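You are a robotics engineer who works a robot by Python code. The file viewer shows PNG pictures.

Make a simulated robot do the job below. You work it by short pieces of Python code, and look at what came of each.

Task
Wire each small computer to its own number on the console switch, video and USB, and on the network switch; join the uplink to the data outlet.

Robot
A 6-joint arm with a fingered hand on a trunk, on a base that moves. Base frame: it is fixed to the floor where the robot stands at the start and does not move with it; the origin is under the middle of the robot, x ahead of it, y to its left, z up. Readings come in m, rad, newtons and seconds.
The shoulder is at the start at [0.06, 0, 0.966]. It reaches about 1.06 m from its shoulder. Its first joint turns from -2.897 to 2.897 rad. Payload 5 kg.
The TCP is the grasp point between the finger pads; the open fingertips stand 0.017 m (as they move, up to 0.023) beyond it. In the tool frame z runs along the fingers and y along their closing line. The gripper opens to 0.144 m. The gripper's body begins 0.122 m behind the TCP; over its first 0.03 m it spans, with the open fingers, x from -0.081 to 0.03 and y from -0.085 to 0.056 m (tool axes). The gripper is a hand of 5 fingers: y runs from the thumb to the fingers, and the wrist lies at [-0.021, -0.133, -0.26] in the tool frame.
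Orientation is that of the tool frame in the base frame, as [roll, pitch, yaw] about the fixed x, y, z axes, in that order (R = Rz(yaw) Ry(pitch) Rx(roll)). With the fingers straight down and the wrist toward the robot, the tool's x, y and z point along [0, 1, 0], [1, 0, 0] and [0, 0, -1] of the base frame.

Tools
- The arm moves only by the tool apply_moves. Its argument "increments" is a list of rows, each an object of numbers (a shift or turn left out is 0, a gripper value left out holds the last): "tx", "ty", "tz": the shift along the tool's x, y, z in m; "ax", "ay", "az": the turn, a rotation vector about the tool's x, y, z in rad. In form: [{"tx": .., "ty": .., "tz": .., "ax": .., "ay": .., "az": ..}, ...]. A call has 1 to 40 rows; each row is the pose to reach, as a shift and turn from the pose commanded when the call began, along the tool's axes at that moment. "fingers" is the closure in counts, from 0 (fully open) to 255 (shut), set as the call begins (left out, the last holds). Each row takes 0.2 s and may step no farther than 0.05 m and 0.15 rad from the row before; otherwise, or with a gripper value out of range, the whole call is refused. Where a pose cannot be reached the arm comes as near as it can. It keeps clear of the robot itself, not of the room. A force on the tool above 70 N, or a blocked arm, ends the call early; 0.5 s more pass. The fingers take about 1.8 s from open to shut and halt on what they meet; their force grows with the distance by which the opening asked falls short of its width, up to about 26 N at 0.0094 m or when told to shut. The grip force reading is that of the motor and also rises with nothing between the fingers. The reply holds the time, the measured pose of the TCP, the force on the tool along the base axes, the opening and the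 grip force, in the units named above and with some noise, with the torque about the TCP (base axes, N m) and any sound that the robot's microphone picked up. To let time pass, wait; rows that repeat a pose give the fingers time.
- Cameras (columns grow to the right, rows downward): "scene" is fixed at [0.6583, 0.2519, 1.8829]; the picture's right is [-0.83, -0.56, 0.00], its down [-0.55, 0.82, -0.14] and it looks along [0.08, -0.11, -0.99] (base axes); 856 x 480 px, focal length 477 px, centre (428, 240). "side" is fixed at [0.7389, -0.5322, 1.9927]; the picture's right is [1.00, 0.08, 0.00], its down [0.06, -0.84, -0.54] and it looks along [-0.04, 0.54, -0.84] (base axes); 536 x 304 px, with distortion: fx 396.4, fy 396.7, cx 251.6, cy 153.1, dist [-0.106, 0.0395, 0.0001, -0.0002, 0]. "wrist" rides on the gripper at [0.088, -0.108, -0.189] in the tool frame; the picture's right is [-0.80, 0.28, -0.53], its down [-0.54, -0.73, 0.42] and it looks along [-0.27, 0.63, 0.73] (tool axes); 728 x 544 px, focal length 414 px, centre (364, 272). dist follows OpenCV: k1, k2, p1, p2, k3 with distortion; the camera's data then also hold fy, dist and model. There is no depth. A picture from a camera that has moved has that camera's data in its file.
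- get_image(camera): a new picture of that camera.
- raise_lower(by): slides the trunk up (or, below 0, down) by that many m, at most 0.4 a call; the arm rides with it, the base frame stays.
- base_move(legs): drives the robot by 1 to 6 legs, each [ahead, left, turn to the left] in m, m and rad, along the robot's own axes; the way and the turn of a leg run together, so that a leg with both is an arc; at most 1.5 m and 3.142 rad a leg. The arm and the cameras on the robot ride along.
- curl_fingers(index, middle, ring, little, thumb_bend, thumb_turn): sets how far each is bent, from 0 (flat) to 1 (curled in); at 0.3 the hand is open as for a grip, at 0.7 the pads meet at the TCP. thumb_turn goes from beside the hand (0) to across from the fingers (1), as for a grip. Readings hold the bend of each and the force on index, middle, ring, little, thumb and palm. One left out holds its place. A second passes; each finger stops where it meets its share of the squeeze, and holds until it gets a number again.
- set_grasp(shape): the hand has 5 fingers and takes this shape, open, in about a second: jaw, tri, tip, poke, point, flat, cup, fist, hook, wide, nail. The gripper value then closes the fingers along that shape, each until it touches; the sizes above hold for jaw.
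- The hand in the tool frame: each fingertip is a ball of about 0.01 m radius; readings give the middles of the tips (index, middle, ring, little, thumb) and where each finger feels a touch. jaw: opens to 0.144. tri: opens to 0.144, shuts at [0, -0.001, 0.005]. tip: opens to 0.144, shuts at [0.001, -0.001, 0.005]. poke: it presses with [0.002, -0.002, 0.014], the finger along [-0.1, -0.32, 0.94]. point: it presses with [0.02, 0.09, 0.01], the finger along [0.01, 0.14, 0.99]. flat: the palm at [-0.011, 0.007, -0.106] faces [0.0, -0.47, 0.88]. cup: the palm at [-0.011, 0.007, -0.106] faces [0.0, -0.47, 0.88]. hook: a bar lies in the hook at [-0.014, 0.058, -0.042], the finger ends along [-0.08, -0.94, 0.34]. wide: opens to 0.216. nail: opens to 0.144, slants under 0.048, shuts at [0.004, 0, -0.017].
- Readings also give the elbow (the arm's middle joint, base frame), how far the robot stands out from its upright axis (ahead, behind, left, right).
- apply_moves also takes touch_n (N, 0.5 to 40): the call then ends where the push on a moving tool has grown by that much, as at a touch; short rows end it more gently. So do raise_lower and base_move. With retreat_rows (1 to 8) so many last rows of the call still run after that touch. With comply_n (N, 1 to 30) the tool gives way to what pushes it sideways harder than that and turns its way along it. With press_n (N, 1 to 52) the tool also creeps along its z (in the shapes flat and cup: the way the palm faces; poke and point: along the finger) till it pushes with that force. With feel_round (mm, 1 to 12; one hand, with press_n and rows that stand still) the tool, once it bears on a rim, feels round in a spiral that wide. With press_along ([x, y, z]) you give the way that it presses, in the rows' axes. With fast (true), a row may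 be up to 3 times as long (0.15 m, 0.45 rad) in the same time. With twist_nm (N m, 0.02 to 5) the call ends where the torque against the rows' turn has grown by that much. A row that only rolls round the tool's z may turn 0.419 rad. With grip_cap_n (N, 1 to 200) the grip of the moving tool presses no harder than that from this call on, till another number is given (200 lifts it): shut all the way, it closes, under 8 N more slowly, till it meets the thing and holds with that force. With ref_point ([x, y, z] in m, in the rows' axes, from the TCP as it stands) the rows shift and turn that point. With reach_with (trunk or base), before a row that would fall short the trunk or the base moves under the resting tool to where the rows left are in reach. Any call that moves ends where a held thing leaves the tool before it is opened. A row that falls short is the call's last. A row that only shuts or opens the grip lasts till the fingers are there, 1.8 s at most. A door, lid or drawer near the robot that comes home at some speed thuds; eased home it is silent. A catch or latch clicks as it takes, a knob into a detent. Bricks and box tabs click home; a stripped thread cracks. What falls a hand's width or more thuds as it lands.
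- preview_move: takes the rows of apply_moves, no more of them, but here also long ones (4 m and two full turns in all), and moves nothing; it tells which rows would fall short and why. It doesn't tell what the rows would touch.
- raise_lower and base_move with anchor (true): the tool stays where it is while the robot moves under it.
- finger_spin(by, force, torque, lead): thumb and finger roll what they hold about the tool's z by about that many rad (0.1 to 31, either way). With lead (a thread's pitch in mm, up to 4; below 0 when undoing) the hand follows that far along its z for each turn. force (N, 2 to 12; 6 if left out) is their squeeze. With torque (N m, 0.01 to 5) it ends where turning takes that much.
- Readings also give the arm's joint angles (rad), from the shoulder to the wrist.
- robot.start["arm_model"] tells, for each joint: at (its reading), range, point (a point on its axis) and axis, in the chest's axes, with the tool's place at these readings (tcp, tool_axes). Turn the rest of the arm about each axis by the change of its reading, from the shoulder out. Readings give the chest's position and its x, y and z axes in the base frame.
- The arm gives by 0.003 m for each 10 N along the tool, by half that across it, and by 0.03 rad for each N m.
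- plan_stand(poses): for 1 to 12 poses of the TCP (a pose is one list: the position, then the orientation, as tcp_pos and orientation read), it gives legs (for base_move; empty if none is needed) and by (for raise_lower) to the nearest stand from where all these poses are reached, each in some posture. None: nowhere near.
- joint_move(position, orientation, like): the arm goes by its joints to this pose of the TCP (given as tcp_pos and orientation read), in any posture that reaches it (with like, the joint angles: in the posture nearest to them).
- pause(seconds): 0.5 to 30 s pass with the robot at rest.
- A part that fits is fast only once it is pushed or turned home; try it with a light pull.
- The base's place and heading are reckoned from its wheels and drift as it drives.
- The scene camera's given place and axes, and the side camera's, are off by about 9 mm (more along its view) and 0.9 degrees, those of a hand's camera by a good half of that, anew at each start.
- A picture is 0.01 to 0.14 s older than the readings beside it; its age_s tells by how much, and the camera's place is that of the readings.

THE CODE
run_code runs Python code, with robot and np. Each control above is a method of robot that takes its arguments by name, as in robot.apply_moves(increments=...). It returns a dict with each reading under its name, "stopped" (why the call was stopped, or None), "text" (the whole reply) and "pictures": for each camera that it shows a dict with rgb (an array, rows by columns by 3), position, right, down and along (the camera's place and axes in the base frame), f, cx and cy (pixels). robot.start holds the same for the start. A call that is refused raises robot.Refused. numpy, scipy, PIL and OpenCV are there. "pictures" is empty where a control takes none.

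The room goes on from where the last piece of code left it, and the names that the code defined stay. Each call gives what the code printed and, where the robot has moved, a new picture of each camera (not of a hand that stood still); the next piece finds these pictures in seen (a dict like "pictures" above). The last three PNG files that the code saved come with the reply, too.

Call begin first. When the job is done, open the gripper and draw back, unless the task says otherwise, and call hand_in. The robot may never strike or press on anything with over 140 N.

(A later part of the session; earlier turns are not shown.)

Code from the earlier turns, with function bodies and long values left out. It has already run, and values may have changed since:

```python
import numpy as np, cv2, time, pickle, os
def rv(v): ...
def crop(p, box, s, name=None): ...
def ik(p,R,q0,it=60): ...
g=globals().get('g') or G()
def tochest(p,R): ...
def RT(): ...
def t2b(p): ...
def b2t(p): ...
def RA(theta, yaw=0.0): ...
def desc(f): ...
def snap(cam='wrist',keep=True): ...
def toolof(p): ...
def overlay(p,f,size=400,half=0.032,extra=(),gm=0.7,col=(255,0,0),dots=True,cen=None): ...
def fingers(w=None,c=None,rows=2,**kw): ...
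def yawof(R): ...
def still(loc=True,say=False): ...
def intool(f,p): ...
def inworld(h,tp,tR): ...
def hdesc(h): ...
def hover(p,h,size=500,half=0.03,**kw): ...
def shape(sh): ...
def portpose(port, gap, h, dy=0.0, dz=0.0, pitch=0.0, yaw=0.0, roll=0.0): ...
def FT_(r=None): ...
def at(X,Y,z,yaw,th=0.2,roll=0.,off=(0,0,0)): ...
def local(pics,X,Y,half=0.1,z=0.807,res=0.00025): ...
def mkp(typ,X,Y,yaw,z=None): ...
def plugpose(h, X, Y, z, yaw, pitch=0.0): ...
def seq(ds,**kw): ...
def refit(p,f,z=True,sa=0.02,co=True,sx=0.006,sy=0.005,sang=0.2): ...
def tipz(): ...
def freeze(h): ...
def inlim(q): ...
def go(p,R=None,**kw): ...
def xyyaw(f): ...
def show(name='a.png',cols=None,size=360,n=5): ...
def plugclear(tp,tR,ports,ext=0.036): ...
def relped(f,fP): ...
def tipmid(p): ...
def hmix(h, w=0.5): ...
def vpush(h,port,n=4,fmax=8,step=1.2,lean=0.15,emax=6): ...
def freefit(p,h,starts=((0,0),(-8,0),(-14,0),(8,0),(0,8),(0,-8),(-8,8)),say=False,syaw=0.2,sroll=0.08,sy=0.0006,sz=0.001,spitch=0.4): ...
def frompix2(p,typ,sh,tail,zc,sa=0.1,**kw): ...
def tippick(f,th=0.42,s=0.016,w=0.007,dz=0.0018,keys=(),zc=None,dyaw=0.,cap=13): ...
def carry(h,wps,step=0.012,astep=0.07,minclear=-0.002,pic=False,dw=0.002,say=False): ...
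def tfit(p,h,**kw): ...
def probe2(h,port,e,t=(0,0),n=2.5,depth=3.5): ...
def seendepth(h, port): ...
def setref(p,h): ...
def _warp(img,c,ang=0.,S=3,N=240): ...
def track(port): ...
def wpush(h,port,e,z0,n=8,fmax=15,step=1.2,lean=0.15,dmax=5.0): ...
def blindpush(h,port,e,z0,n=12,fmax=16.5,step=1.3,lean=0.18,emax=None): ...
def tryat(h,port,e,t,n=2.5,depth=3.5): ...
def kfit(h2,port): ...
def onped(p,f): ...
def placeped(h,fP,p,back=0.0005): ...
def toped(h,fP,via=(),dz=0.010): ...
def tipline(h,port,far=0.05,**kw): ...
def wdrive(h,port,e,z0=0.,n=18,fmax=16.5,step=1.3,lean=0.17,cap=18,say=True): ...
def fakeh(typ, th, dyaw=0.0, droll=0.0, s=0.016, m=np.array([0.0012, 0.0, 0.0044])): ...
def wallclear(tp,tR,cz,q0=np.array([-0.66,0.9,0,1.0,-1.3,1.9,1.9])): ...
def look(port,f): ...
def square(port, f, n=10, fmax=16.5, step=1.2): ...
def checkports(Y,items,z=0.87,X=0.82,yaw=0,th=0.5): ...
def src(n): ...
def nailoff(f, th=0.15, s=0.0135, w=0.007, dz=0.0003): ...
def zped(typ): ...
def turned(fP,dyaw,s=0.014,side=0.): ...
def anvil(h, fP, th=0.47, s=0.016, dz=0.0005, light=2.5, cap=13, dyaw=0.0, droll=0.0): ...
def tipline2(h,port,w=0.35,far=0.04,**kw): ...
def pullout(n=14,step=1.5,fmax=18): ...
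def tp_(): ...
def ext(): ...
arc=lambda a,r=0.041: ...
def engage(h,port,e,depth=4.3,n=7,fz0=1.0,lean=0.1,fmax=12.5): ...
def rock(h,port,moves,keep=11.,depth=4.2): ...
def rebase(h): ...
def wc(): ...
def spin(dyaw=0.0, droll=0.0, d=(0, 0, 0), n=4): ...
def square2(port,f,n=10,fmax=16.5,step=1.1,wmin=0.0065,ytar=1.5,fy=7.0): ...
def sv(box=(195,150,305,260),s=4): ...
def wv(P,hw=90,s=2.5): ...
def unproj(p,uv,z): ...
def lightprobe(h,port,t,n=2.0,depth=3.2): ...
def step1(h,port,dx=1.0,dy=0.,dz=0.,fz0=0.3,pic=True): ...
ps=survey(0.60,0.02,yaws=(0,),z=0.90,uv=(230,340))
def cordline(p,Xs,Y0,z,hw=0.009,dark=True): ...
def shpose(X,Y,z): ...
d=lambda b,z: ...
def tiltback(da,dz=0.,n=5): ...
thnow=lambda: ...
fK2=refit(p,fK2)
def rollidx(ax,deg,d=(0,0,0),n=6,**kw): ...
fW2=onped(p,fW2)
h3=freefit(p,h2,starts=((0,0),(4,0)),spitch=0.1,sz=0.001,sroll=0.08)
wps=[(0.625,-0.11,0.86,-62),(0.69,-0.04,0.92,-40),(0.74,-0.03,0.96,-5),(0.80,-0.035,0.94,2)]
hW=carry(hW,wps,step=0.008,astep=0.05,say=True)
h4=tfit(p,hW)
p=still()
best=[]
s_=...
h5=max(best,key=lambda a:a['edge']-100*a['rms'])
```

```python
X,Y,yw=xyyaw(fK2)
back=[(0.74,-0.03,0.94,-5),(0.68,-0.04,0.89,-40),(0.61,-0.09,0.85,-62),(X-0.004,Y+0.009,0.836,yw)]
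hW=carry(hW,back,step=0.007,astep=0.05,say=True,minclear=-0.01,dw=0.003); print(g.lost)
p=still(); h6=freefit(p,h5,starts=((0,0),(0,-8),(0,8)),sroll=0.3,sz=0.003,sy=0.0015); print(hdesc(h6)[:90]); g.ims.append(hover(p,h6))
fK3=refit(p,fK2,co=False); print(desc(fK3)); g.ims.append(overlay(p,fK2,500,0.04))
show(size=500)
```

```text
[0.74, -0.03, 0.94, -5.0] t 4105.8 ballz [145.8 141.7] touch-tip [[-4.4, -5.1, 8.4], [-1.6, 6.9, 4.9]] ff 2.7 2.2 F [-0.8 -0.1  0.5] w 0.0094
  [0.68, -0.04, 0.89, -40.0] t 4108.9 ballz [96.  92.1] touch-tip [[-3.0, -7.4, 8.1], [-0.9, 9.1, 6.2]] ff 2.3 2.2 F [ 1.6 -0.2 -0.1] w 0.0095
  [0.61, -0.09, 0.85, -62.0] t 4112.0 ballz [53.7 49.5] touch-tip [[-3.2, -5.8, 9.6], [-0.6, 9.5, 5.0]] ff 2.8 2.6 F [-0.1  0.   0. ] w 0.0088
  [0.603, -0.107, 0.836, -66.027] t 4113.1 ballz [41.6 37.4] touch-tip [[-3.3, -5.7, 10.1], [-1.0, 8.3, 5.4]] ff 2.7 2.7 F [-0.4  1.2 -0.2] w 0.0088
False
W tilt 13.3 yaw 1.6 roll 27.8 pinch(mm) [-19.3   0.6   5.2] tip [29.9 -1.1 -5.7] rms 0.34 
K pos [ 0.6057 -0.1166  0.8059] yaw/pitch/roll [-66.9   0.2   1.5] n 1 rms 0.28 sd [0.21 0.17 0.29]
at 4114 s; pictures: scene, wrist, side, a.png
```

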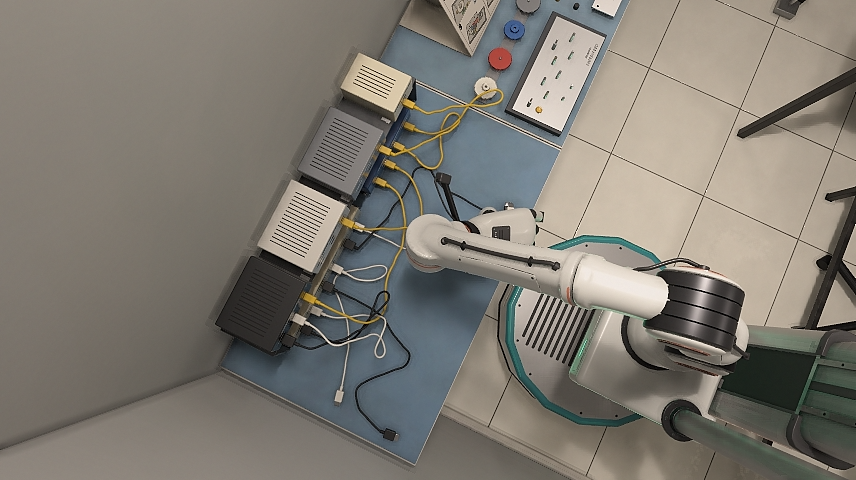

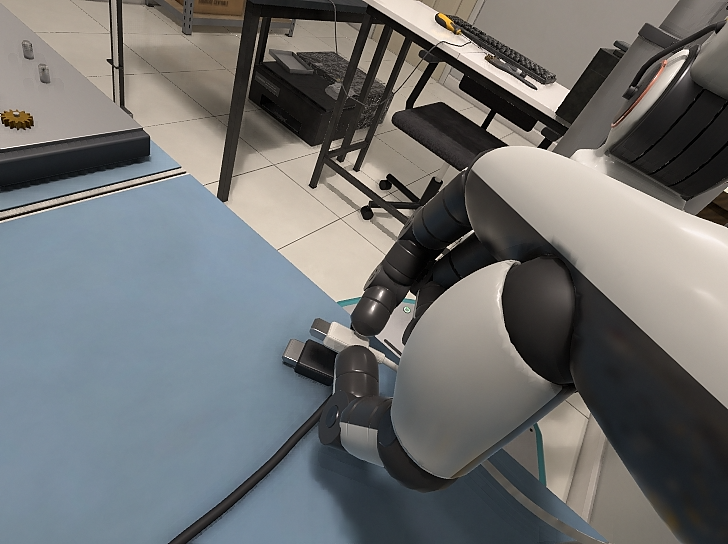

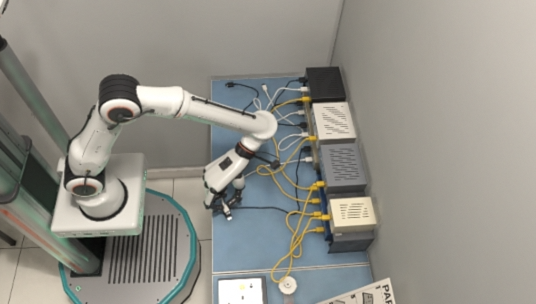

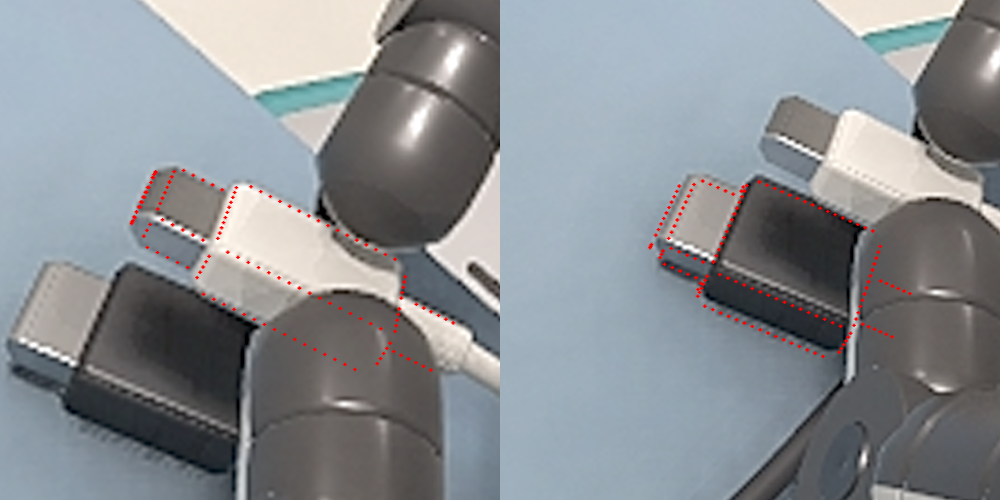

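```python
fK=fK3
fw=inworld(h6,*toolof(p)); print(relped(fw,fK),desc(fw))
d=fK['pos']+fK['R'][:,0]*0.001-fw['pos']; d[2]=0.8144+0.007-fw['pos'][2]
go(g.p+d,step=0.004,minclear=-0.03,say=False); print(tipz())
p=still(); fw=inworld(h6,*toolof(p)); print(relped(fw,fK))
d=fK['pos']+fK['R'][:,0]*0.001-fw['pos']; d[2]=0
seq([tuple(RT().T@d*1000+[0,0,-1.5])]*2+[tuple(RT().T@d*1000+[0,0,-3])]*3); print(tipz())
for k in range(6):
    seq([(0,0,-1.0)]*4); F=FT_(); print(tipz())
    if F[2]>1.8: break
p=still(); h7=freefit(p,h6,starts=((0,0),(0,-8),(0,8)),sroll=0.3,sz=0.003,sy=0.0015); print(hdesc(h7)[:90]); g.ims.append(hover(p,h7))
fw=inworld(h7,*toolof(p)); print(relped(fw,fK),desc(fw))
show(size=500)
```

```text
on rest: along -8.3 side 2.4 up 29.8 dyaw -0.6 W pos [ 0.6039 -0.1084  0.8357] yaw/pitch/roll [-67.5  -3.1  17.1] n 1 rms 0.34 sd [0.2  0.31 0.49]
t 4114.8 ballz [26.5 22.3] touch-tip [[-2.6, -5.5, 9.2], [-1.3, 8.6, 4.9]] ff 2.9 2.7 F [ 0.3  0.4 -0.1] w 0.0088
on rest: along 0.4 side 0.7 up 15.5 dyaw -0.7
t 4116.7 ballz [26.1 22. ] touch-tip [[-1.8, -6.2, 7.7], [1.3, 8.4, 6.6]] ff 9.9 8.0 F [ 0.5 -0.5  5.8] w 0.0095
t 4117.6 ballz [26.2 21.7] touch-tip [[0.3, -5.2, 8.0], [1.2, 7.2, 6.7]] ff 11.7 9.6 F [-0.8 -0.7  6.8] w 0.0104
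W tilt 16.8 yaw 2.7 roll 27.4 pinch(mm) [-19.2   1.1   4.7] tip [29.   0.1 -4.3] rms 0.38 
on rest: along 1.3 side -0.2 up 13.3 dyaw -2.4 W pos [ 0.6057 -0.1181  0.8191] yaw/pitch/roll [-69.3   0.3  16.7] n 1 rms 0.38 sd [0.2  0.3  0.46]
at 4118 s; pictures: scene, wrist, side, a.png
```

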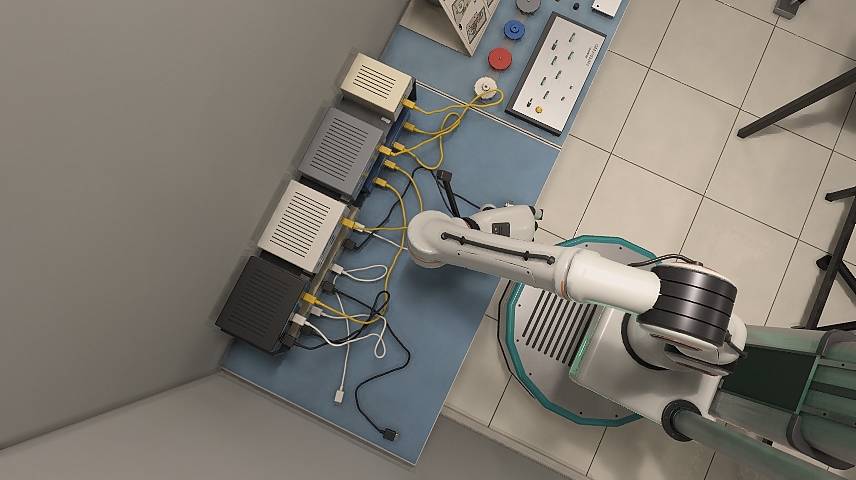

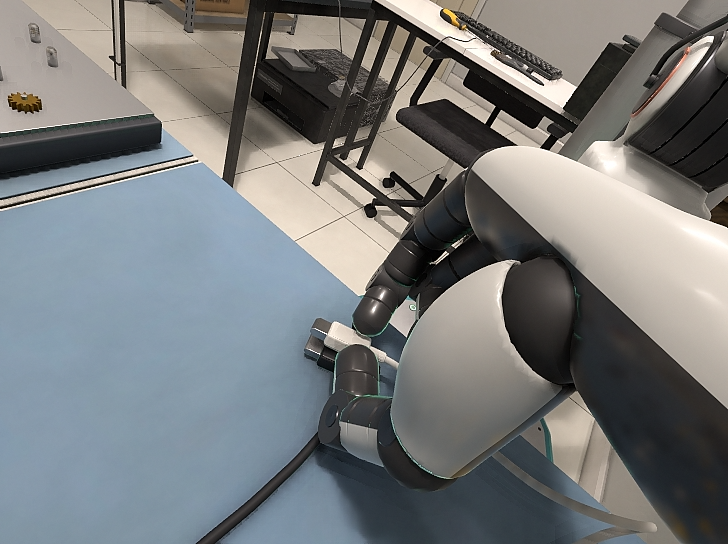

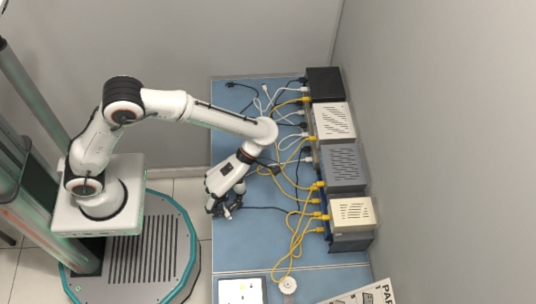

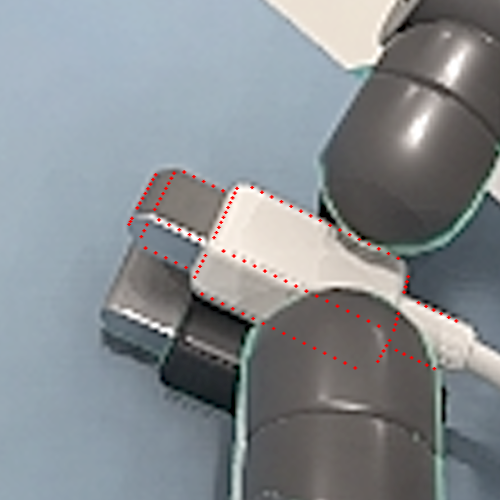

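```python
seq([(0,0,0.6)]*2); 
fingers(0.0145,rows=4,grip_cap_n=200); print(tipz())
p=still(); fw=dict(fW2); fw['pos']=fK['pos'].copy(); fw['pos'][2]=0.8144; fw['R']=fK['R'].copy()
fW3=onped(p,fw); print(relped(fW3,fK),desc(fW3)); g.ims.append(overlay(p,fW3,500,0.03)); g.ims.append(overlay(p,fW3,500,0.03,dots=False))
h1=intool(fW3,p)
for i in (0,4): print((h1['R'].T@(p['tips'][i]-h1['pos'])*1000).round(1))
show(size=500)
```

```text
t 4120.4 ballz [26.2 21.5] touch-tip [None, [-4.6, 7.6, 8.7]] ff 0.3 0.4 F [0.  0.  0.8] w 0.0136
on rest: along 1.0 side -8.2 up 8.8 dyaw -15.4 W pos [ 0.5983 -0.1209  0.8145] yaw/pitch/roll [-82.3   1.1  10.8] n 1 rms 0.30 sd [0.22 0.14 0.26]
[-15.1 -10.2  14.3]
[-25.4  21.2   3.2]
at 4121 s; pictures: scene, wrist, side, a.png
```

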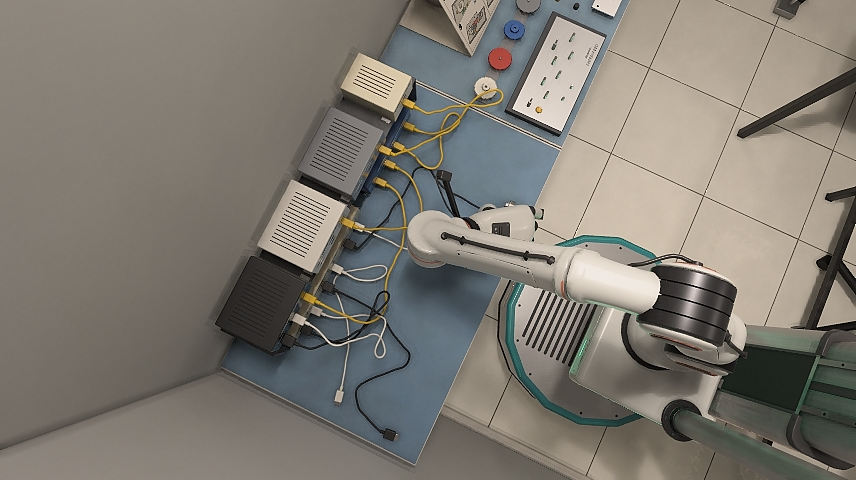

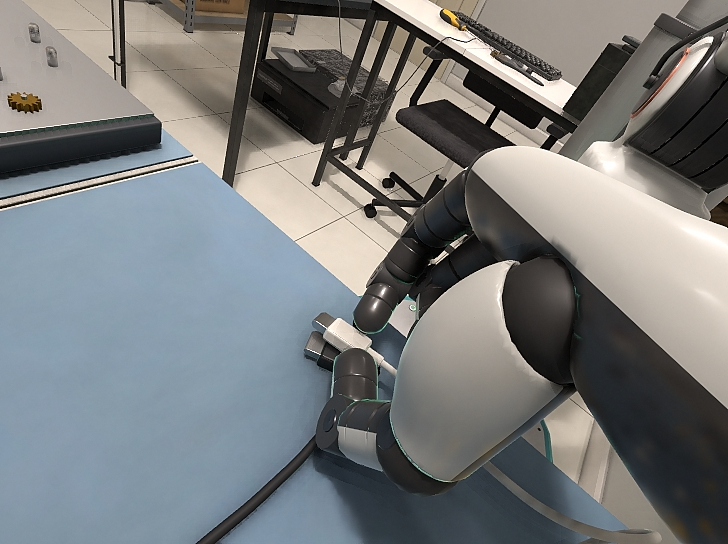

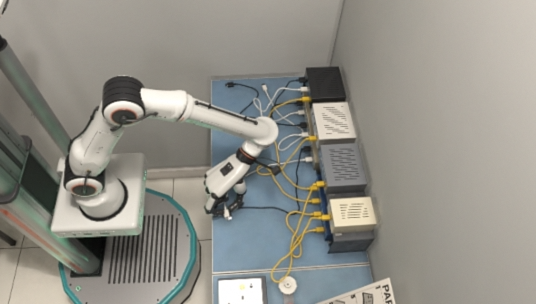

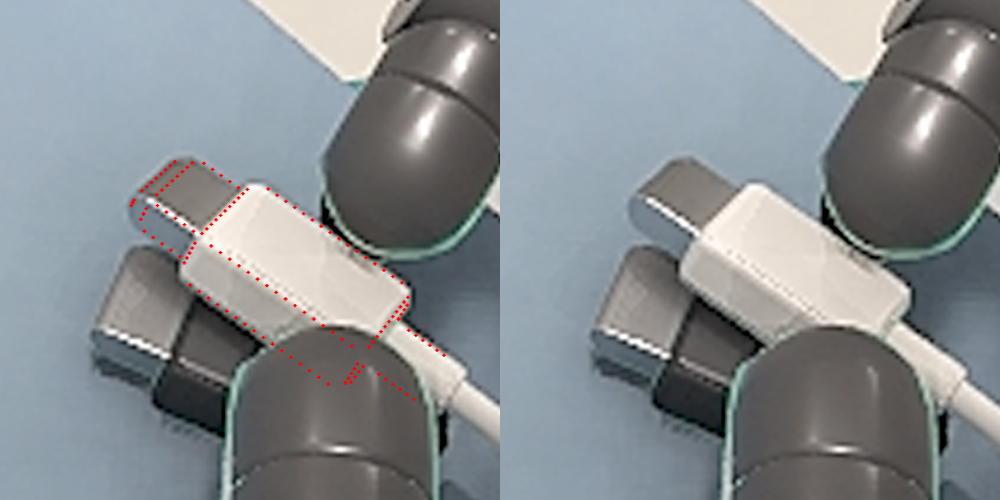

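```python
print(src('unproj')); print(src('local'))
for uv in [(385,365),(490,465),(560,505),(620,525),(655,530),(620,536)]:
    print(uv,[b2t(unproj(p,uv,z)).round(3) for z in (0.803,0.815)])
ps=snap('scene',keep=False); g.ims=[crop(ps,(330,170,530,330),4)]; sv((190,130,330,240),5); show(size=600)
```

```text
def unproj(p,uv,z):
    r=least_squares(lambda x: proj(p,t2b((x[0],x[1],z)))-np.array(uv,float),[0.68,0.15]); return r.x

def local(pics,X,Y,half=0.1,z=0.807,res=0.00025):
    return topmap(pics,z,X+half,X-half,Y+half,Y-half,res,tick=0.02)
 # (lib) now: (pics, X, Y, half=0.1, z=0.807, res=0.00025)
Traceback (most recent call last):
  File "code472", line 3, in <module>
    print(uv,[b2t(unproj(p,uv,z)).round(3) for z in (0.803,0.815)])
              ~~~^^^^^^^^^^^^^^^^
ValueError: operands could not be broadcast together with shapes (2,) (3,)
at 4121 s; pictures: none, as the robot has not moved
```

```python
for uv in [(385,365),(490,465),(560,505),(620,525),(655,530),(620,536)]:
    print(uv,[unproj(p,uv,z).round(3) for z in (0.803,0.815,0.83)])
ps=snap('scene',keep=False); g.ims=[crop(ps,(330,170,530,330),4)]; sv((190,130,330,240),5); show(size=600)
```

```text
(385, 365) [array([ 0.583, -0.085]), array([ 0.593, -0.084]), array([ 0.606, -0.083])]
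(490, 465) [array([ 0.586, -0.009]), array([ 0.596, -0.013]), array([ 0.608, -0.018])]
(560, 505) [array([0.574, 0.031]), array([0.585, 0.025]), array([0.598, 0.017])]
(620, 525) [array([0.556, 0.064]), array([0.568, 0.055]), array([0.583, 0.045])]
(655, 530) [array([0.542, 0.084]), array([0.554, 0.074]), array([0.57 , 0.062])]
(620, 536) [array([0.563, 0.065]), array([0.574, 0.056]), array([0.588, 0.046])]
at 4121 s; pictures: a.png
```

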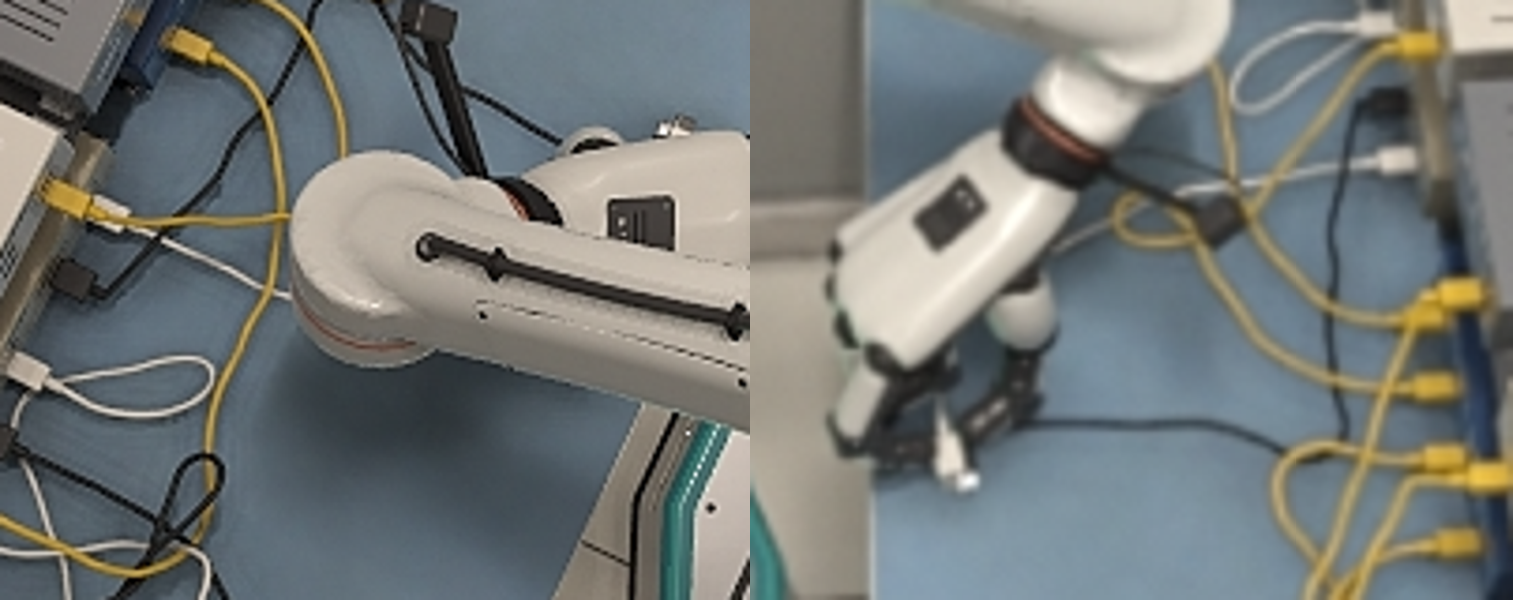

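```python
fingers(0.0185,rows=4); print(tipz())
p=still(); fW3=onped(p,fW3); print(relped(fW3,fK),desc(fW3)); g.ims.append(overlay(p,fW3,500,0.03,extra=())); g.ims.append(overlay(p,fK,500,0.03))
h1=intool(fW3,p)
for i in (0,4): print((h1['R'].T@(p['tips'][i]-h1['pos'])*1000).round(1))
show(size=500)
```

```text
t 4122.2 ballz [25.4 20.3] touch-tip [None, None] ff 0.1 0.1 F [-0.   0.   0.7] w 0.0181
on rest: along -0.1 side -11.1 up 8.9 dyaw -35.5 W pos [ 0.5952 -0.121   0.8144] yaw/pitch/roll [-102.4    4.7    3. ] n 1 rms 0.25 sd [0.21 0.13 0.25]
[ -9.5 -16.   11.8]
[-34.2  15.1   2.3]
at 4123 s; pictures: scene, wrist, side, a.png
```

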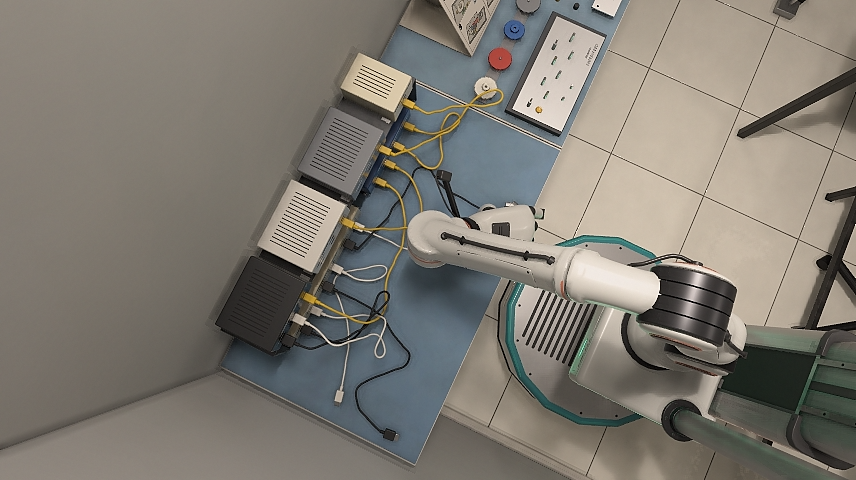

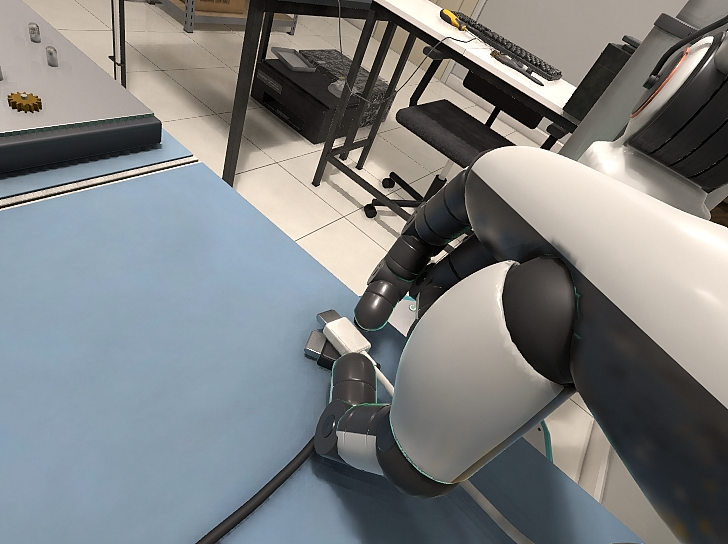

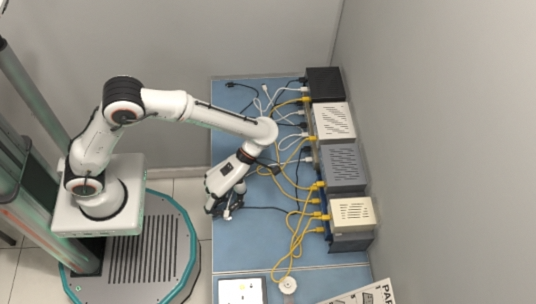

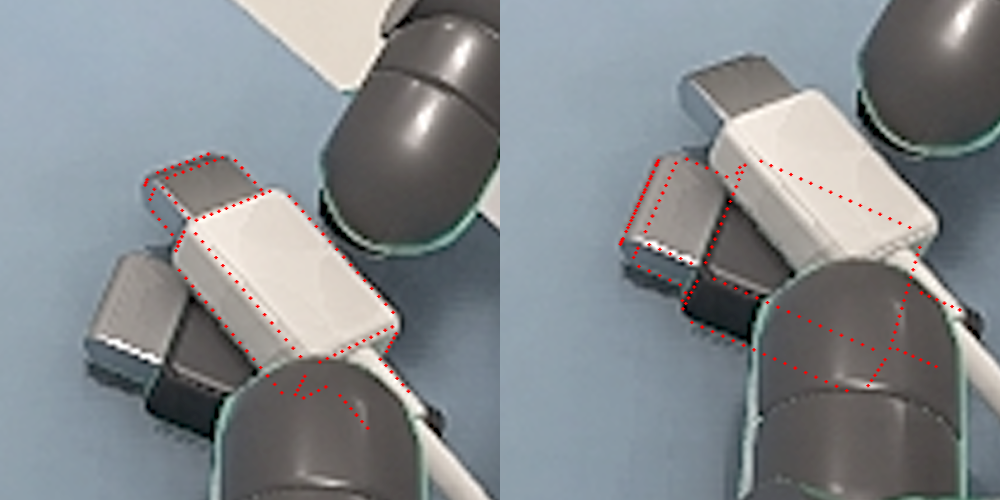

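```python
fingers(0.034,rows=4); print(tipz())
go(g.p+[0,0,0.012],step=0.004,minclear=-0.03,say=False,hold=0); go(g.p+[0,0,0.04],step=0.01,minclear=-0.03,say=False); shape('tip'); fingers(0.05)
p=still(); fW3=onped(p,fW3); print(relped(fW3,fK),desc(fW3)); g.ims.append(overlay(p,fW3,500,0.04)); g.ims.append(overlay(p,fK,500,0.04))
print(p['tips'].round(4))
for yw_ in (-85,-95,-102,-110):
    R=RA(0.42,np.radians(yw_)+ (yawof(fK['R'])-np.radians(xyyaw(fK)[2]))); tp=t2b((0.598,-0.105,0.816))-R@np.array([0,0,0.005]); q,e=ik(*tochest(tp,R),g.q.copy()); print(yw_,round(e,4),round(inlim(q),2),q.round(2))
print(src('RA'),src('at'),src('yawof'),src('xyyaw'))
show(size=500)
```

```text
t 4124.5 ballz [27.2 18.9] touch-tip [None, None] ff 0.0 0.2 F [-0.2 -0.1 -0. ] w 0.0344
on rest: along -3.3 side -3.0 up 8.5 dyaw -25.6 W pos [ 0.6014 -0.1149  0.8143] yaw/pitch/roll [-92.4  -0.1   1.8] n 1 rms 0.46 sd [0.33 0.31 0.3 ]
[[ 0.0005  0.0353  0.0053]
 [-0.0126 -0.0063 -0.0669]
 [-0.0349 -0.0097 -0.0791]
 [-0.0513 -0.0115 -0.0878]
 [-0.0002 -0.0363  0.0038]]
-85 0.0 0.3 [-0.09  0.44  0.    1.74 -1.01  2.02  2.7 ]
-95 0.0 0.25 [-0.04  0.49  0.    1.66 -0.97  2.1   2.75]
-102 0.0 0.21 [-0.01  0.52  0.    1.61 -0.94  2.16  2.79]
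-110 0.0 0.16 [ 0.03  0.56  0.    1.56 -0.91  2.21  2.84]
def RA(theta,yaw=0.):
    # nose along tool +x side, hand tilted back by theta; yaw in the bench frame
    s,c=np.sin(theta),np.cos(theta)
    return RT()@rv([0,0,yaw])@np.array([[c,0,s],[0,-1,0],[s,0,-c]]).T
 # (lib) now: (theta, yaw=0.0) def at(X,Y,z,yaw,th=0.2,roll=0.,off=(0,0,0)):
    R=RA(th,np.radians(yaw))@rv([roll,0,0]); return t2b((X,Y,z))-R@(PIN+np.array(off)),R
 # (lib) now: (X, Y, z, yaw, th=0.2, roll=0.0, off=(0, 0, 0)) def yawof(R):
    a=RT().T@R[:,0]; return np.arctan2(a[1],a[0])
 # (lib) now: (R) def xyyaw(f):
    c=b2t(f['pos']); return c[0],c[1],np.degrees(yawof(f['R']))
at 4131 s; pictures: scene, wrist, side, a.png
```

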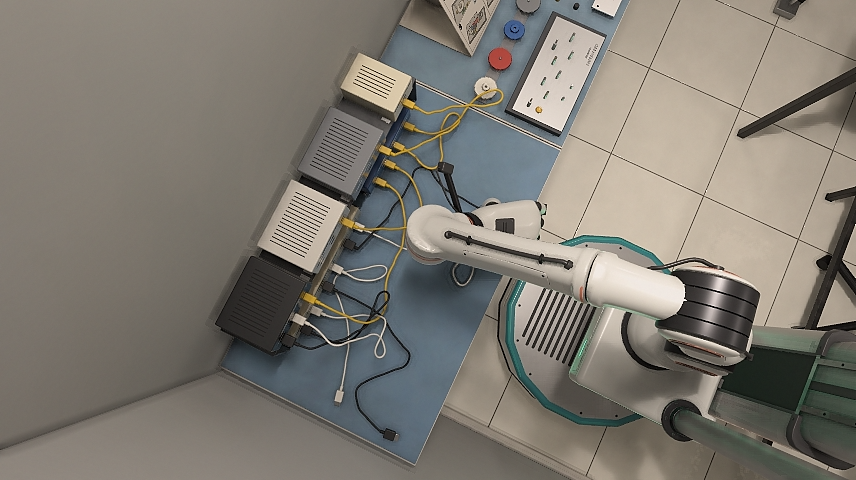

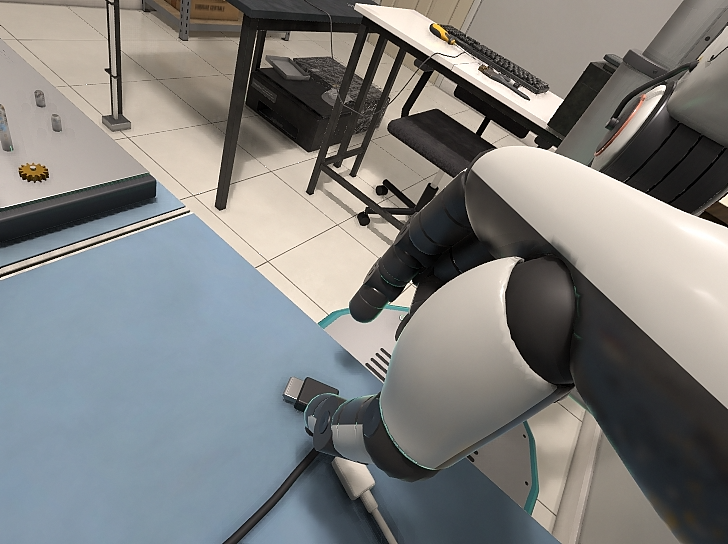

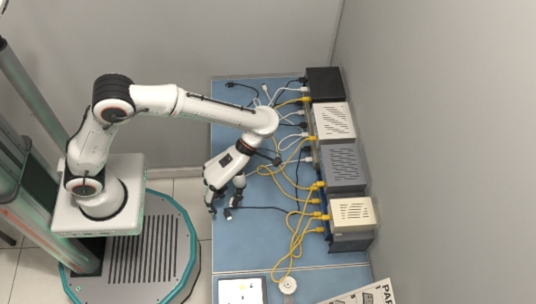

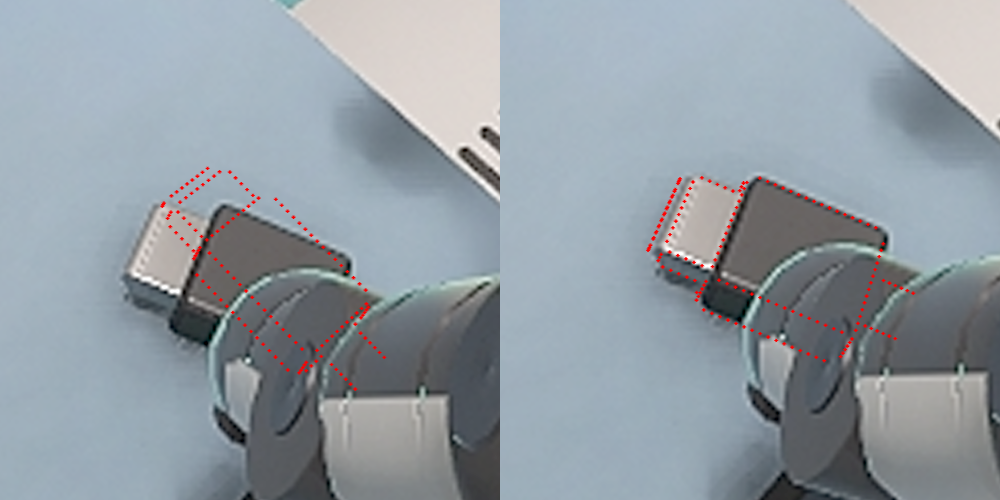

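```python
print(src('park'),src('overview'),src('survey'))
go(*at(0.64,-0.04,0.95,-60,0.2),say=False)
p=still(); g.ims=[local([p],0.63,-0.02,0.13,res=0.0004)]; show(size=650)
```

```text
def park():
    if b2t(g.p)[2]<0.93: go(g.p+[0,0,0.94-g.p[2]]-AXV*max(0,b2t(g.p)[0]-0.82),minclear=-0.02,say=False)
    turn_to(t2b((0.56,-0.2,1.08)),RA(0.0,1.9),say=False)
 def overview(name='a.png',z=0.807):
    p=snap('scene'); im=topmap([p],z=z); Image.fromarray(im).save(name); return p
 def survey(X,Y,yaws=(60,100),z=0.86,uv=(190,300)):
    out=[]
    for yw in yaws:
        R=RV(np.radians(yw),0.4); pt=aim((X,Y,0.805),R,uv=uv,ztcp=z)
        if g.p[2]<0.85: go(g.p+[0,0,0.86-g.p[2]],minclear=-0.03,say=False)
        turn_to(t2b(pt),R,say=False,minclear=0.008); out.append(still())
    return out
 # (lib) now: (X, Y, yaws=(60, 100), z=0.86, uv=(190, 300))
at 4133 s; pictures: scene, wrist, side, a.png
```

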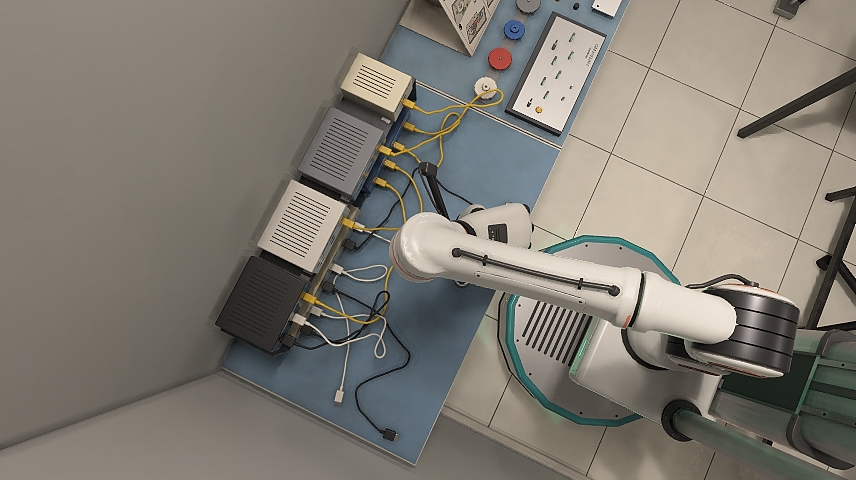

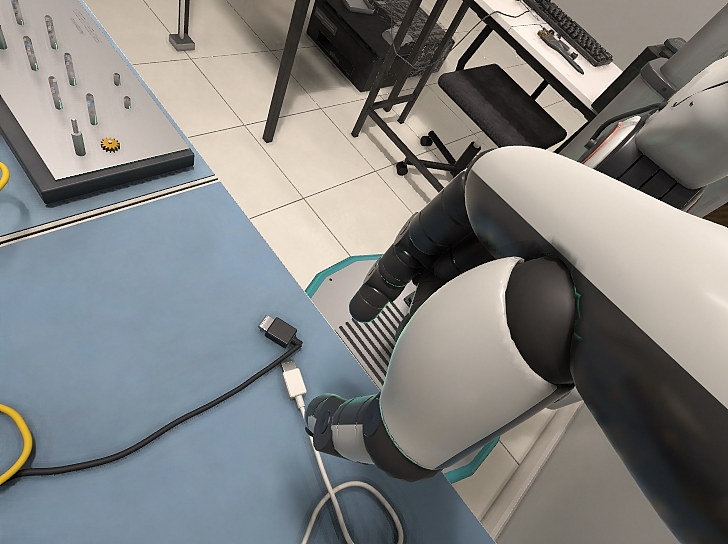

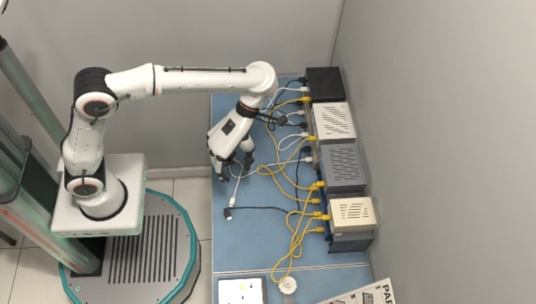

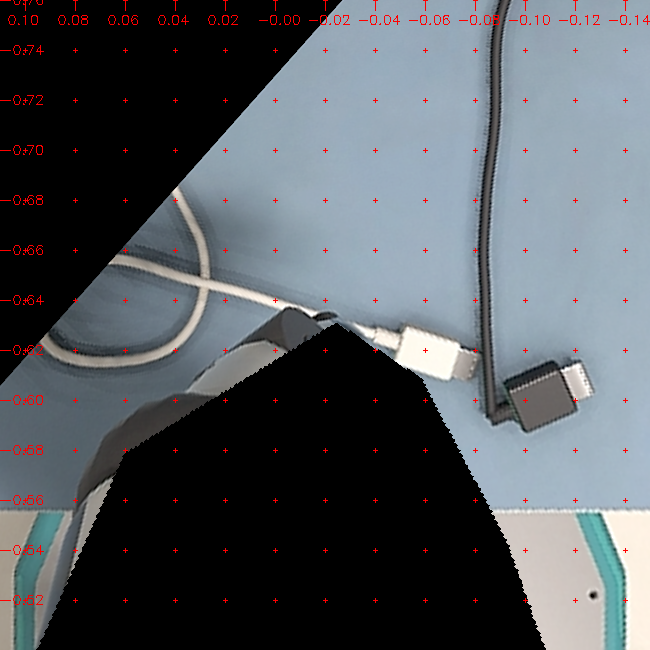

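```python
fK=refit(p,fK); print(desc(fK)); fW=refit(p,mkp('W',0.616,-0.072,-105)); print(desc(fW)); g.ims=[overlay(p,fK,400,0.04),overlay(p,fW,400,0.04)]
print(g.DIM)
hK=tippick(fK,th=0.42,s=0.0115,w=0.006,dz=0.0057,zc=0.8059,cap=8)
show(size=400)
```

```text
K pos [ 0.6058 -0.1167  0.8058] yaw/pitch/roll [-66.7  -0.    0.4] n 1 rms 0.33 sd [0.2 0.2 0.3]
W pos [ 0.6154 -0.0716  0.8047] yaw/pitch/roll [-108.     0.1    0.4] n 1 rms 0.23 sd [0.19 0.16 0.29]
{'Y': array([0.0237, 0.0138, 0.0096, 0.0131, 0.0117, 0.0078, 0.009 , 0.0068, 0.0019, 0.0005, 0.0018]), 'W': array([0.0237, 0.0157, 0.0073, 0.0091, 0.0118, 0.0045, 0.009 , 0.0062, 0.0019, 0.0005, 0.0011]), 'K': array([0.0236, 0.0196, 0.0096, 0.0092, 0.0141, 0.0046, 0.009 , 0.0071, 0.002 , 0.0006, 0.0012])}
hover K pos [ 0.6059 -0.1171  0.8059] yaw/pitch/roll [-67.2  -1.2   2.1] n 1 rms 0.29 sd [0.18 0.16 0.29] moved 0.0003 0.04
t 4139.3 p [0.6093, -0.0175, 0.8185] o [3.134, -0.417, -1.022] F [0.1, -1.1, 0.4] w 0.0237 ff [0.1, 0.0, 0.0, 0.1, 0.1, 0.0] q [-0.148, 0.346, 0.0, 1.89, -1.068, 1.84, 2.625] stop stopped in row 6: the force on the tool changed by as much as was asked; the commanded pose now lies on the row's line, as far along as the tool got
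  pinch err [ 1.5 -0.4  2.2] t 4139.8 ballz [12.  13.6] touch-tip [None, None] ff 0.1 0.1 F [ 0.7 -0.   0.2] w 0.0237
  pinch err [0.9 0.  1.8] t 4141.4 ballz [11.2 13.6] touch-tip [None, [-7.6, -1.7, 12.5]] ff 0.1 4.1 F [-0.3 -1.3  4.4] w 0.0243
  pinch err [-0.1  0.3  1.4] t 4143.0 ballz [11.5 13.1] touch-tip [None, [-8.1, -2.6, 12.1]] ff 0.0 7.8 F [-1.  -1.3  7.2] w 0.0243
open  K tilt 23.8 yaw -0.2 roll 1.8 pinch(mm) [-11.5   0.    7.3] tip [16.  -0.3 20. ] rms 0.25 sd [0.17 0.17 0.29 1.39 1.34 0.77]
  shut t 4144.9 ballz [11.6 13.9] touch-tip [[-1.4, -8.7, 1.2], [-6.3, -0.1, 8.8]] ff 3.1 10.4 F [2.  1.3 8. ] w 0.0137
  up   t 4146.0 ballz [15.6 15. ] touch-tip [[-1.0, -8.0, 3.4], [-0.8, 7.4, 3.7]] ff 2.9 2.9 F [-0.2 -0.1 -0.3] w 0.0119
held  K tilt 24.9 yaw -1.3 roll 2.9 pinch(mm) [-11.1  -0.7   6.5] tip [15.7 -1.5 19.4] rms 0.36 sd [0.25 0.36 0.51 1.82 2.03 1.54] t 4147.6 ballz [18.8 18.4] touch-tip [[-7.0, -1.1, 9.1], [-2.3, 8.4, 4.2]] ff 3.3 4.5 F [1.2 0.2 3.2] w 0.0092 [0.0022, 0.0118, 0.0052] [0.0011, -0.0143, 0.0048]
   pinch in plug [-9.6  0.2  7.1]
at 4148 s; pictures: scene, wrist, side, a.png
```

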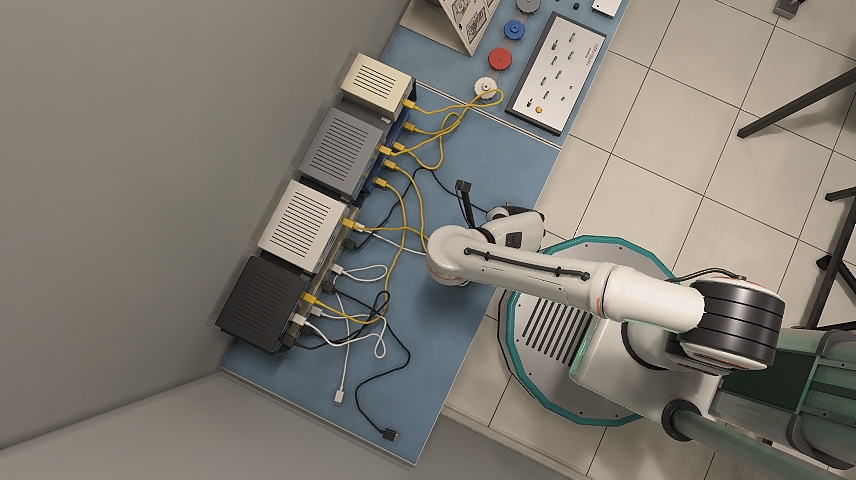

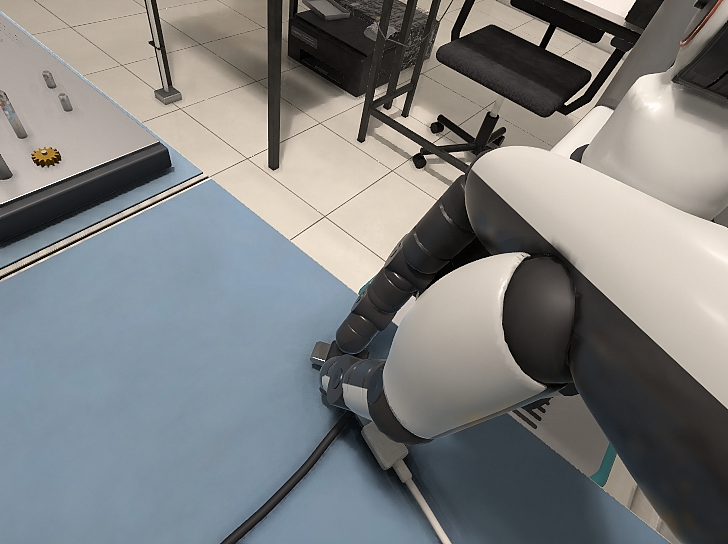

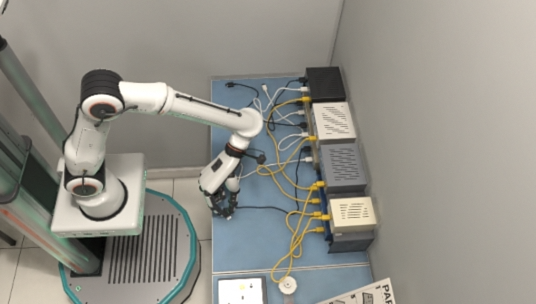

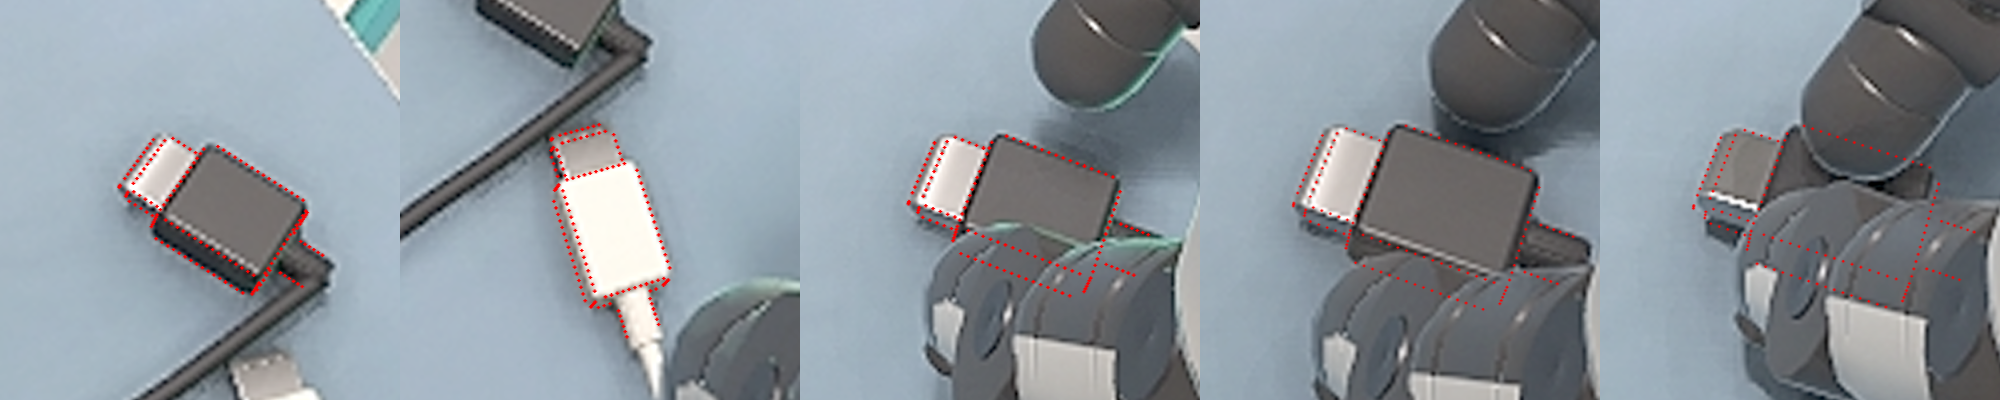

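```python
fingers(0.03,rows=4,grip_cap_n=200); print(tipz())
go(g.p+[0,0,0.012],step=0.004,minclear=-0.03,say=False,hold=0); go(g.p+[0,0,0.05],step=0.01,minclear=-0.03,say=False)
p=still(); fK=refit(p,fK); fW=refit(p,fW); print(desc(fK),desc(fW)); g.ims=[overlay(p,fK,400,0.04),overlay(p,fW,400,0.04)]
print(src('hoverplug'),src('grab'),src('graspose'),src('check'),src('squeeze'))
show(size=400)
```

```text
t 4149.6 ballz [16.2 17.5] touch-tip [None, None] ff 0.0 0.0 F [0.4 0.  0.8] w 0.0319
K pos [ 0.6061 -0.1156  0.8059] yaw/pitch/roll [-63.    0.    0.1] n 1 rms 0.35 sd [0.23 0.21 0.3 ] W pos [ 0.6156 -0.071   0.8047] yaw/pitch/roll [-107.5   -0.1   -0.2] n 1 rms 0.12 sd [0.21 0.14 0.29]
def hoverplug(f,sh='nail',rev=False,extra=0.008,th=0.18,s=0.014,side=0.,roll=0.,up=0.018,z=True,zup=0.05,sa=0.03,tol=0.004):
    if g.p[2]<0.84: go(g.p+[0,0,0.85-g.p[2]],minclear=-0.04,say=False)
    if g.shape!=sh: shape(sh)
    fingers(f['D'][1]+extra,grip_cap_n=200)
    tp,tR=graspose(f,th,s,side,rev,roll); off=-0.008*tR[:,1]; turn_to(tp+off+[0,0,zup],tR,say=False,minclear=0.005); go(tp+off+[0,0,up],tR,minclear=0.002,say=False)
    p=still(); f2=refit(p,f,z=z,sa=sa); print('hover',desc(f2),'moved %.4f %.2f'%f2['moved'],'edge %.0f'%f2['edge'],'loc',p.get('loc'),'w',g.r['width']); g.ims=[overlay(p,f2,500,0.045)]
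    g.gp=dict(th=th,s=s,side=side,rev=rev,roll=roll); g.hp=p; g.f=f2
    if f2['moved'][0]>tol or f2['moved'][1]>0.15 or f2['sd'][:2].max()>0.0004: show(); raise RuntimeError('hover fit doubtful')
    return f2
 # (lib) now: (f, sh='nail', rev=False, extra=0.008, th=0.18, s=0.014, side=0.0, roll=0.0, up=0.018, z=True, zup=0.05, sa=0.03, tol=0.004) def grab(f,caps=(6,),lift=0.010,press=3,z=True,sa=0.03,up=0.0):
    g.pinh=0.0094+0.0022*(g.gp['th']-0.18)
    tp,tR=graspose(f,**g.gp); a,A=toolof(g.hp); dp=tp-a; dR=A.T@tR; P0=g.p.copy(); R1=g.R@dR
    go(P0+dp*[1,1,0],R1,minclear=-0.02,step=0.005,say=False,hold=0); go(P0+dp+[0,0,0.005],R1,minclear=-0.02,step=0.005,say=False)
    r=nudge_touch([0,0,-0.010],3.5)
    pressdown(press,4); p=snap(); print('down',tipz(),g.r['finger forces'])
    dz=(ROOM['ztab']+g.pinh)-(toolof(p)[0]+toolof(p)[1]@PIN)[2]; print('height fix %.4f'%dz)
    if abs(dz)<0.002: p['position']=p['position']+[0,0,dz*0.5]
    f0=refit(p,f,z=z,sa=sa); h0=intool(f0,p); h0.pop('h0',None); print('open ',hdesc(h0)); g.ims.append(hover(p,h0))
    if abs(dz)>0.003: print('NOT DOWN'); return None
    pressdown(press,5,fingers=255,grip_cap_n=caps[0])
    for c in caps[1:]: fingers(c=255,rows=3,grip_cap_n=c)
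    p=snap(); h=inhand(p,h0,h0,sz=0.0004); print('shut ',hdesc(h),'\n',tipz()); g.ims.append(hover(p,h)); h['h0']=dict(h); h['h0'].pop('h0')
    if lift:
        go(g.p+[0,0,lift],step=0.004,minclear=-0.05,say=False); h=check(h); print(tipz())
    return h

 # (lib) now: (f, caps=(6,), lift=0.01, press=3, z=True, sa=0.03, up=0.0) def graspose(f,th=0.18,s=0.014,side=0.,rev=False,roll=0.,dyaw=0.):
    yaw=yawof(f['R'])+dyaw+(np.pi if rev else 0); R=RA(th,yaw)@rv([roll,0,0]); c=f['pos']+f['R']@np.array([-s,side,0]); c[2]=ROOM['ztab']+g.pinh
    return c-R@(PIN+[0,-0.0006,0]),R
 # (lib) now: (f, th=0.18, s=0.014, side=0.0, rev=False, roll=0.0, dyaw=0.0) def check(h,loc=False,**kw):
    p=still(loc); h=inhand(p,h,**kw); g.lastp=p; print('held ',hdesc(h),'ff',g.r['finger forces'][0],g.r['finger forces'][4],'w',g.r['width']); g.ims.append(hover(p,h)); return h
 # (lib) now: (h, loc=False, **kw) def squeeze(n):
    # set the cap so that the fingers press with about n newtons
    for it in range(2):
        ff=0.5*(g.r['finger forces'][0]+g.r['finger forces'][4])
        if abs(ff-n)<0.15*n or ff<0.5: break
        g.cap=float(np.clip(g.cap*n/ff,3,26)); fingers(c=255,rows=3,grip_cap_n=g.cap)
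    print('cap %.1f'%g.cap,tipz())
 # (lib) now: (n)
at 4153 s; pictures: scene, wrist, side, a.png
```

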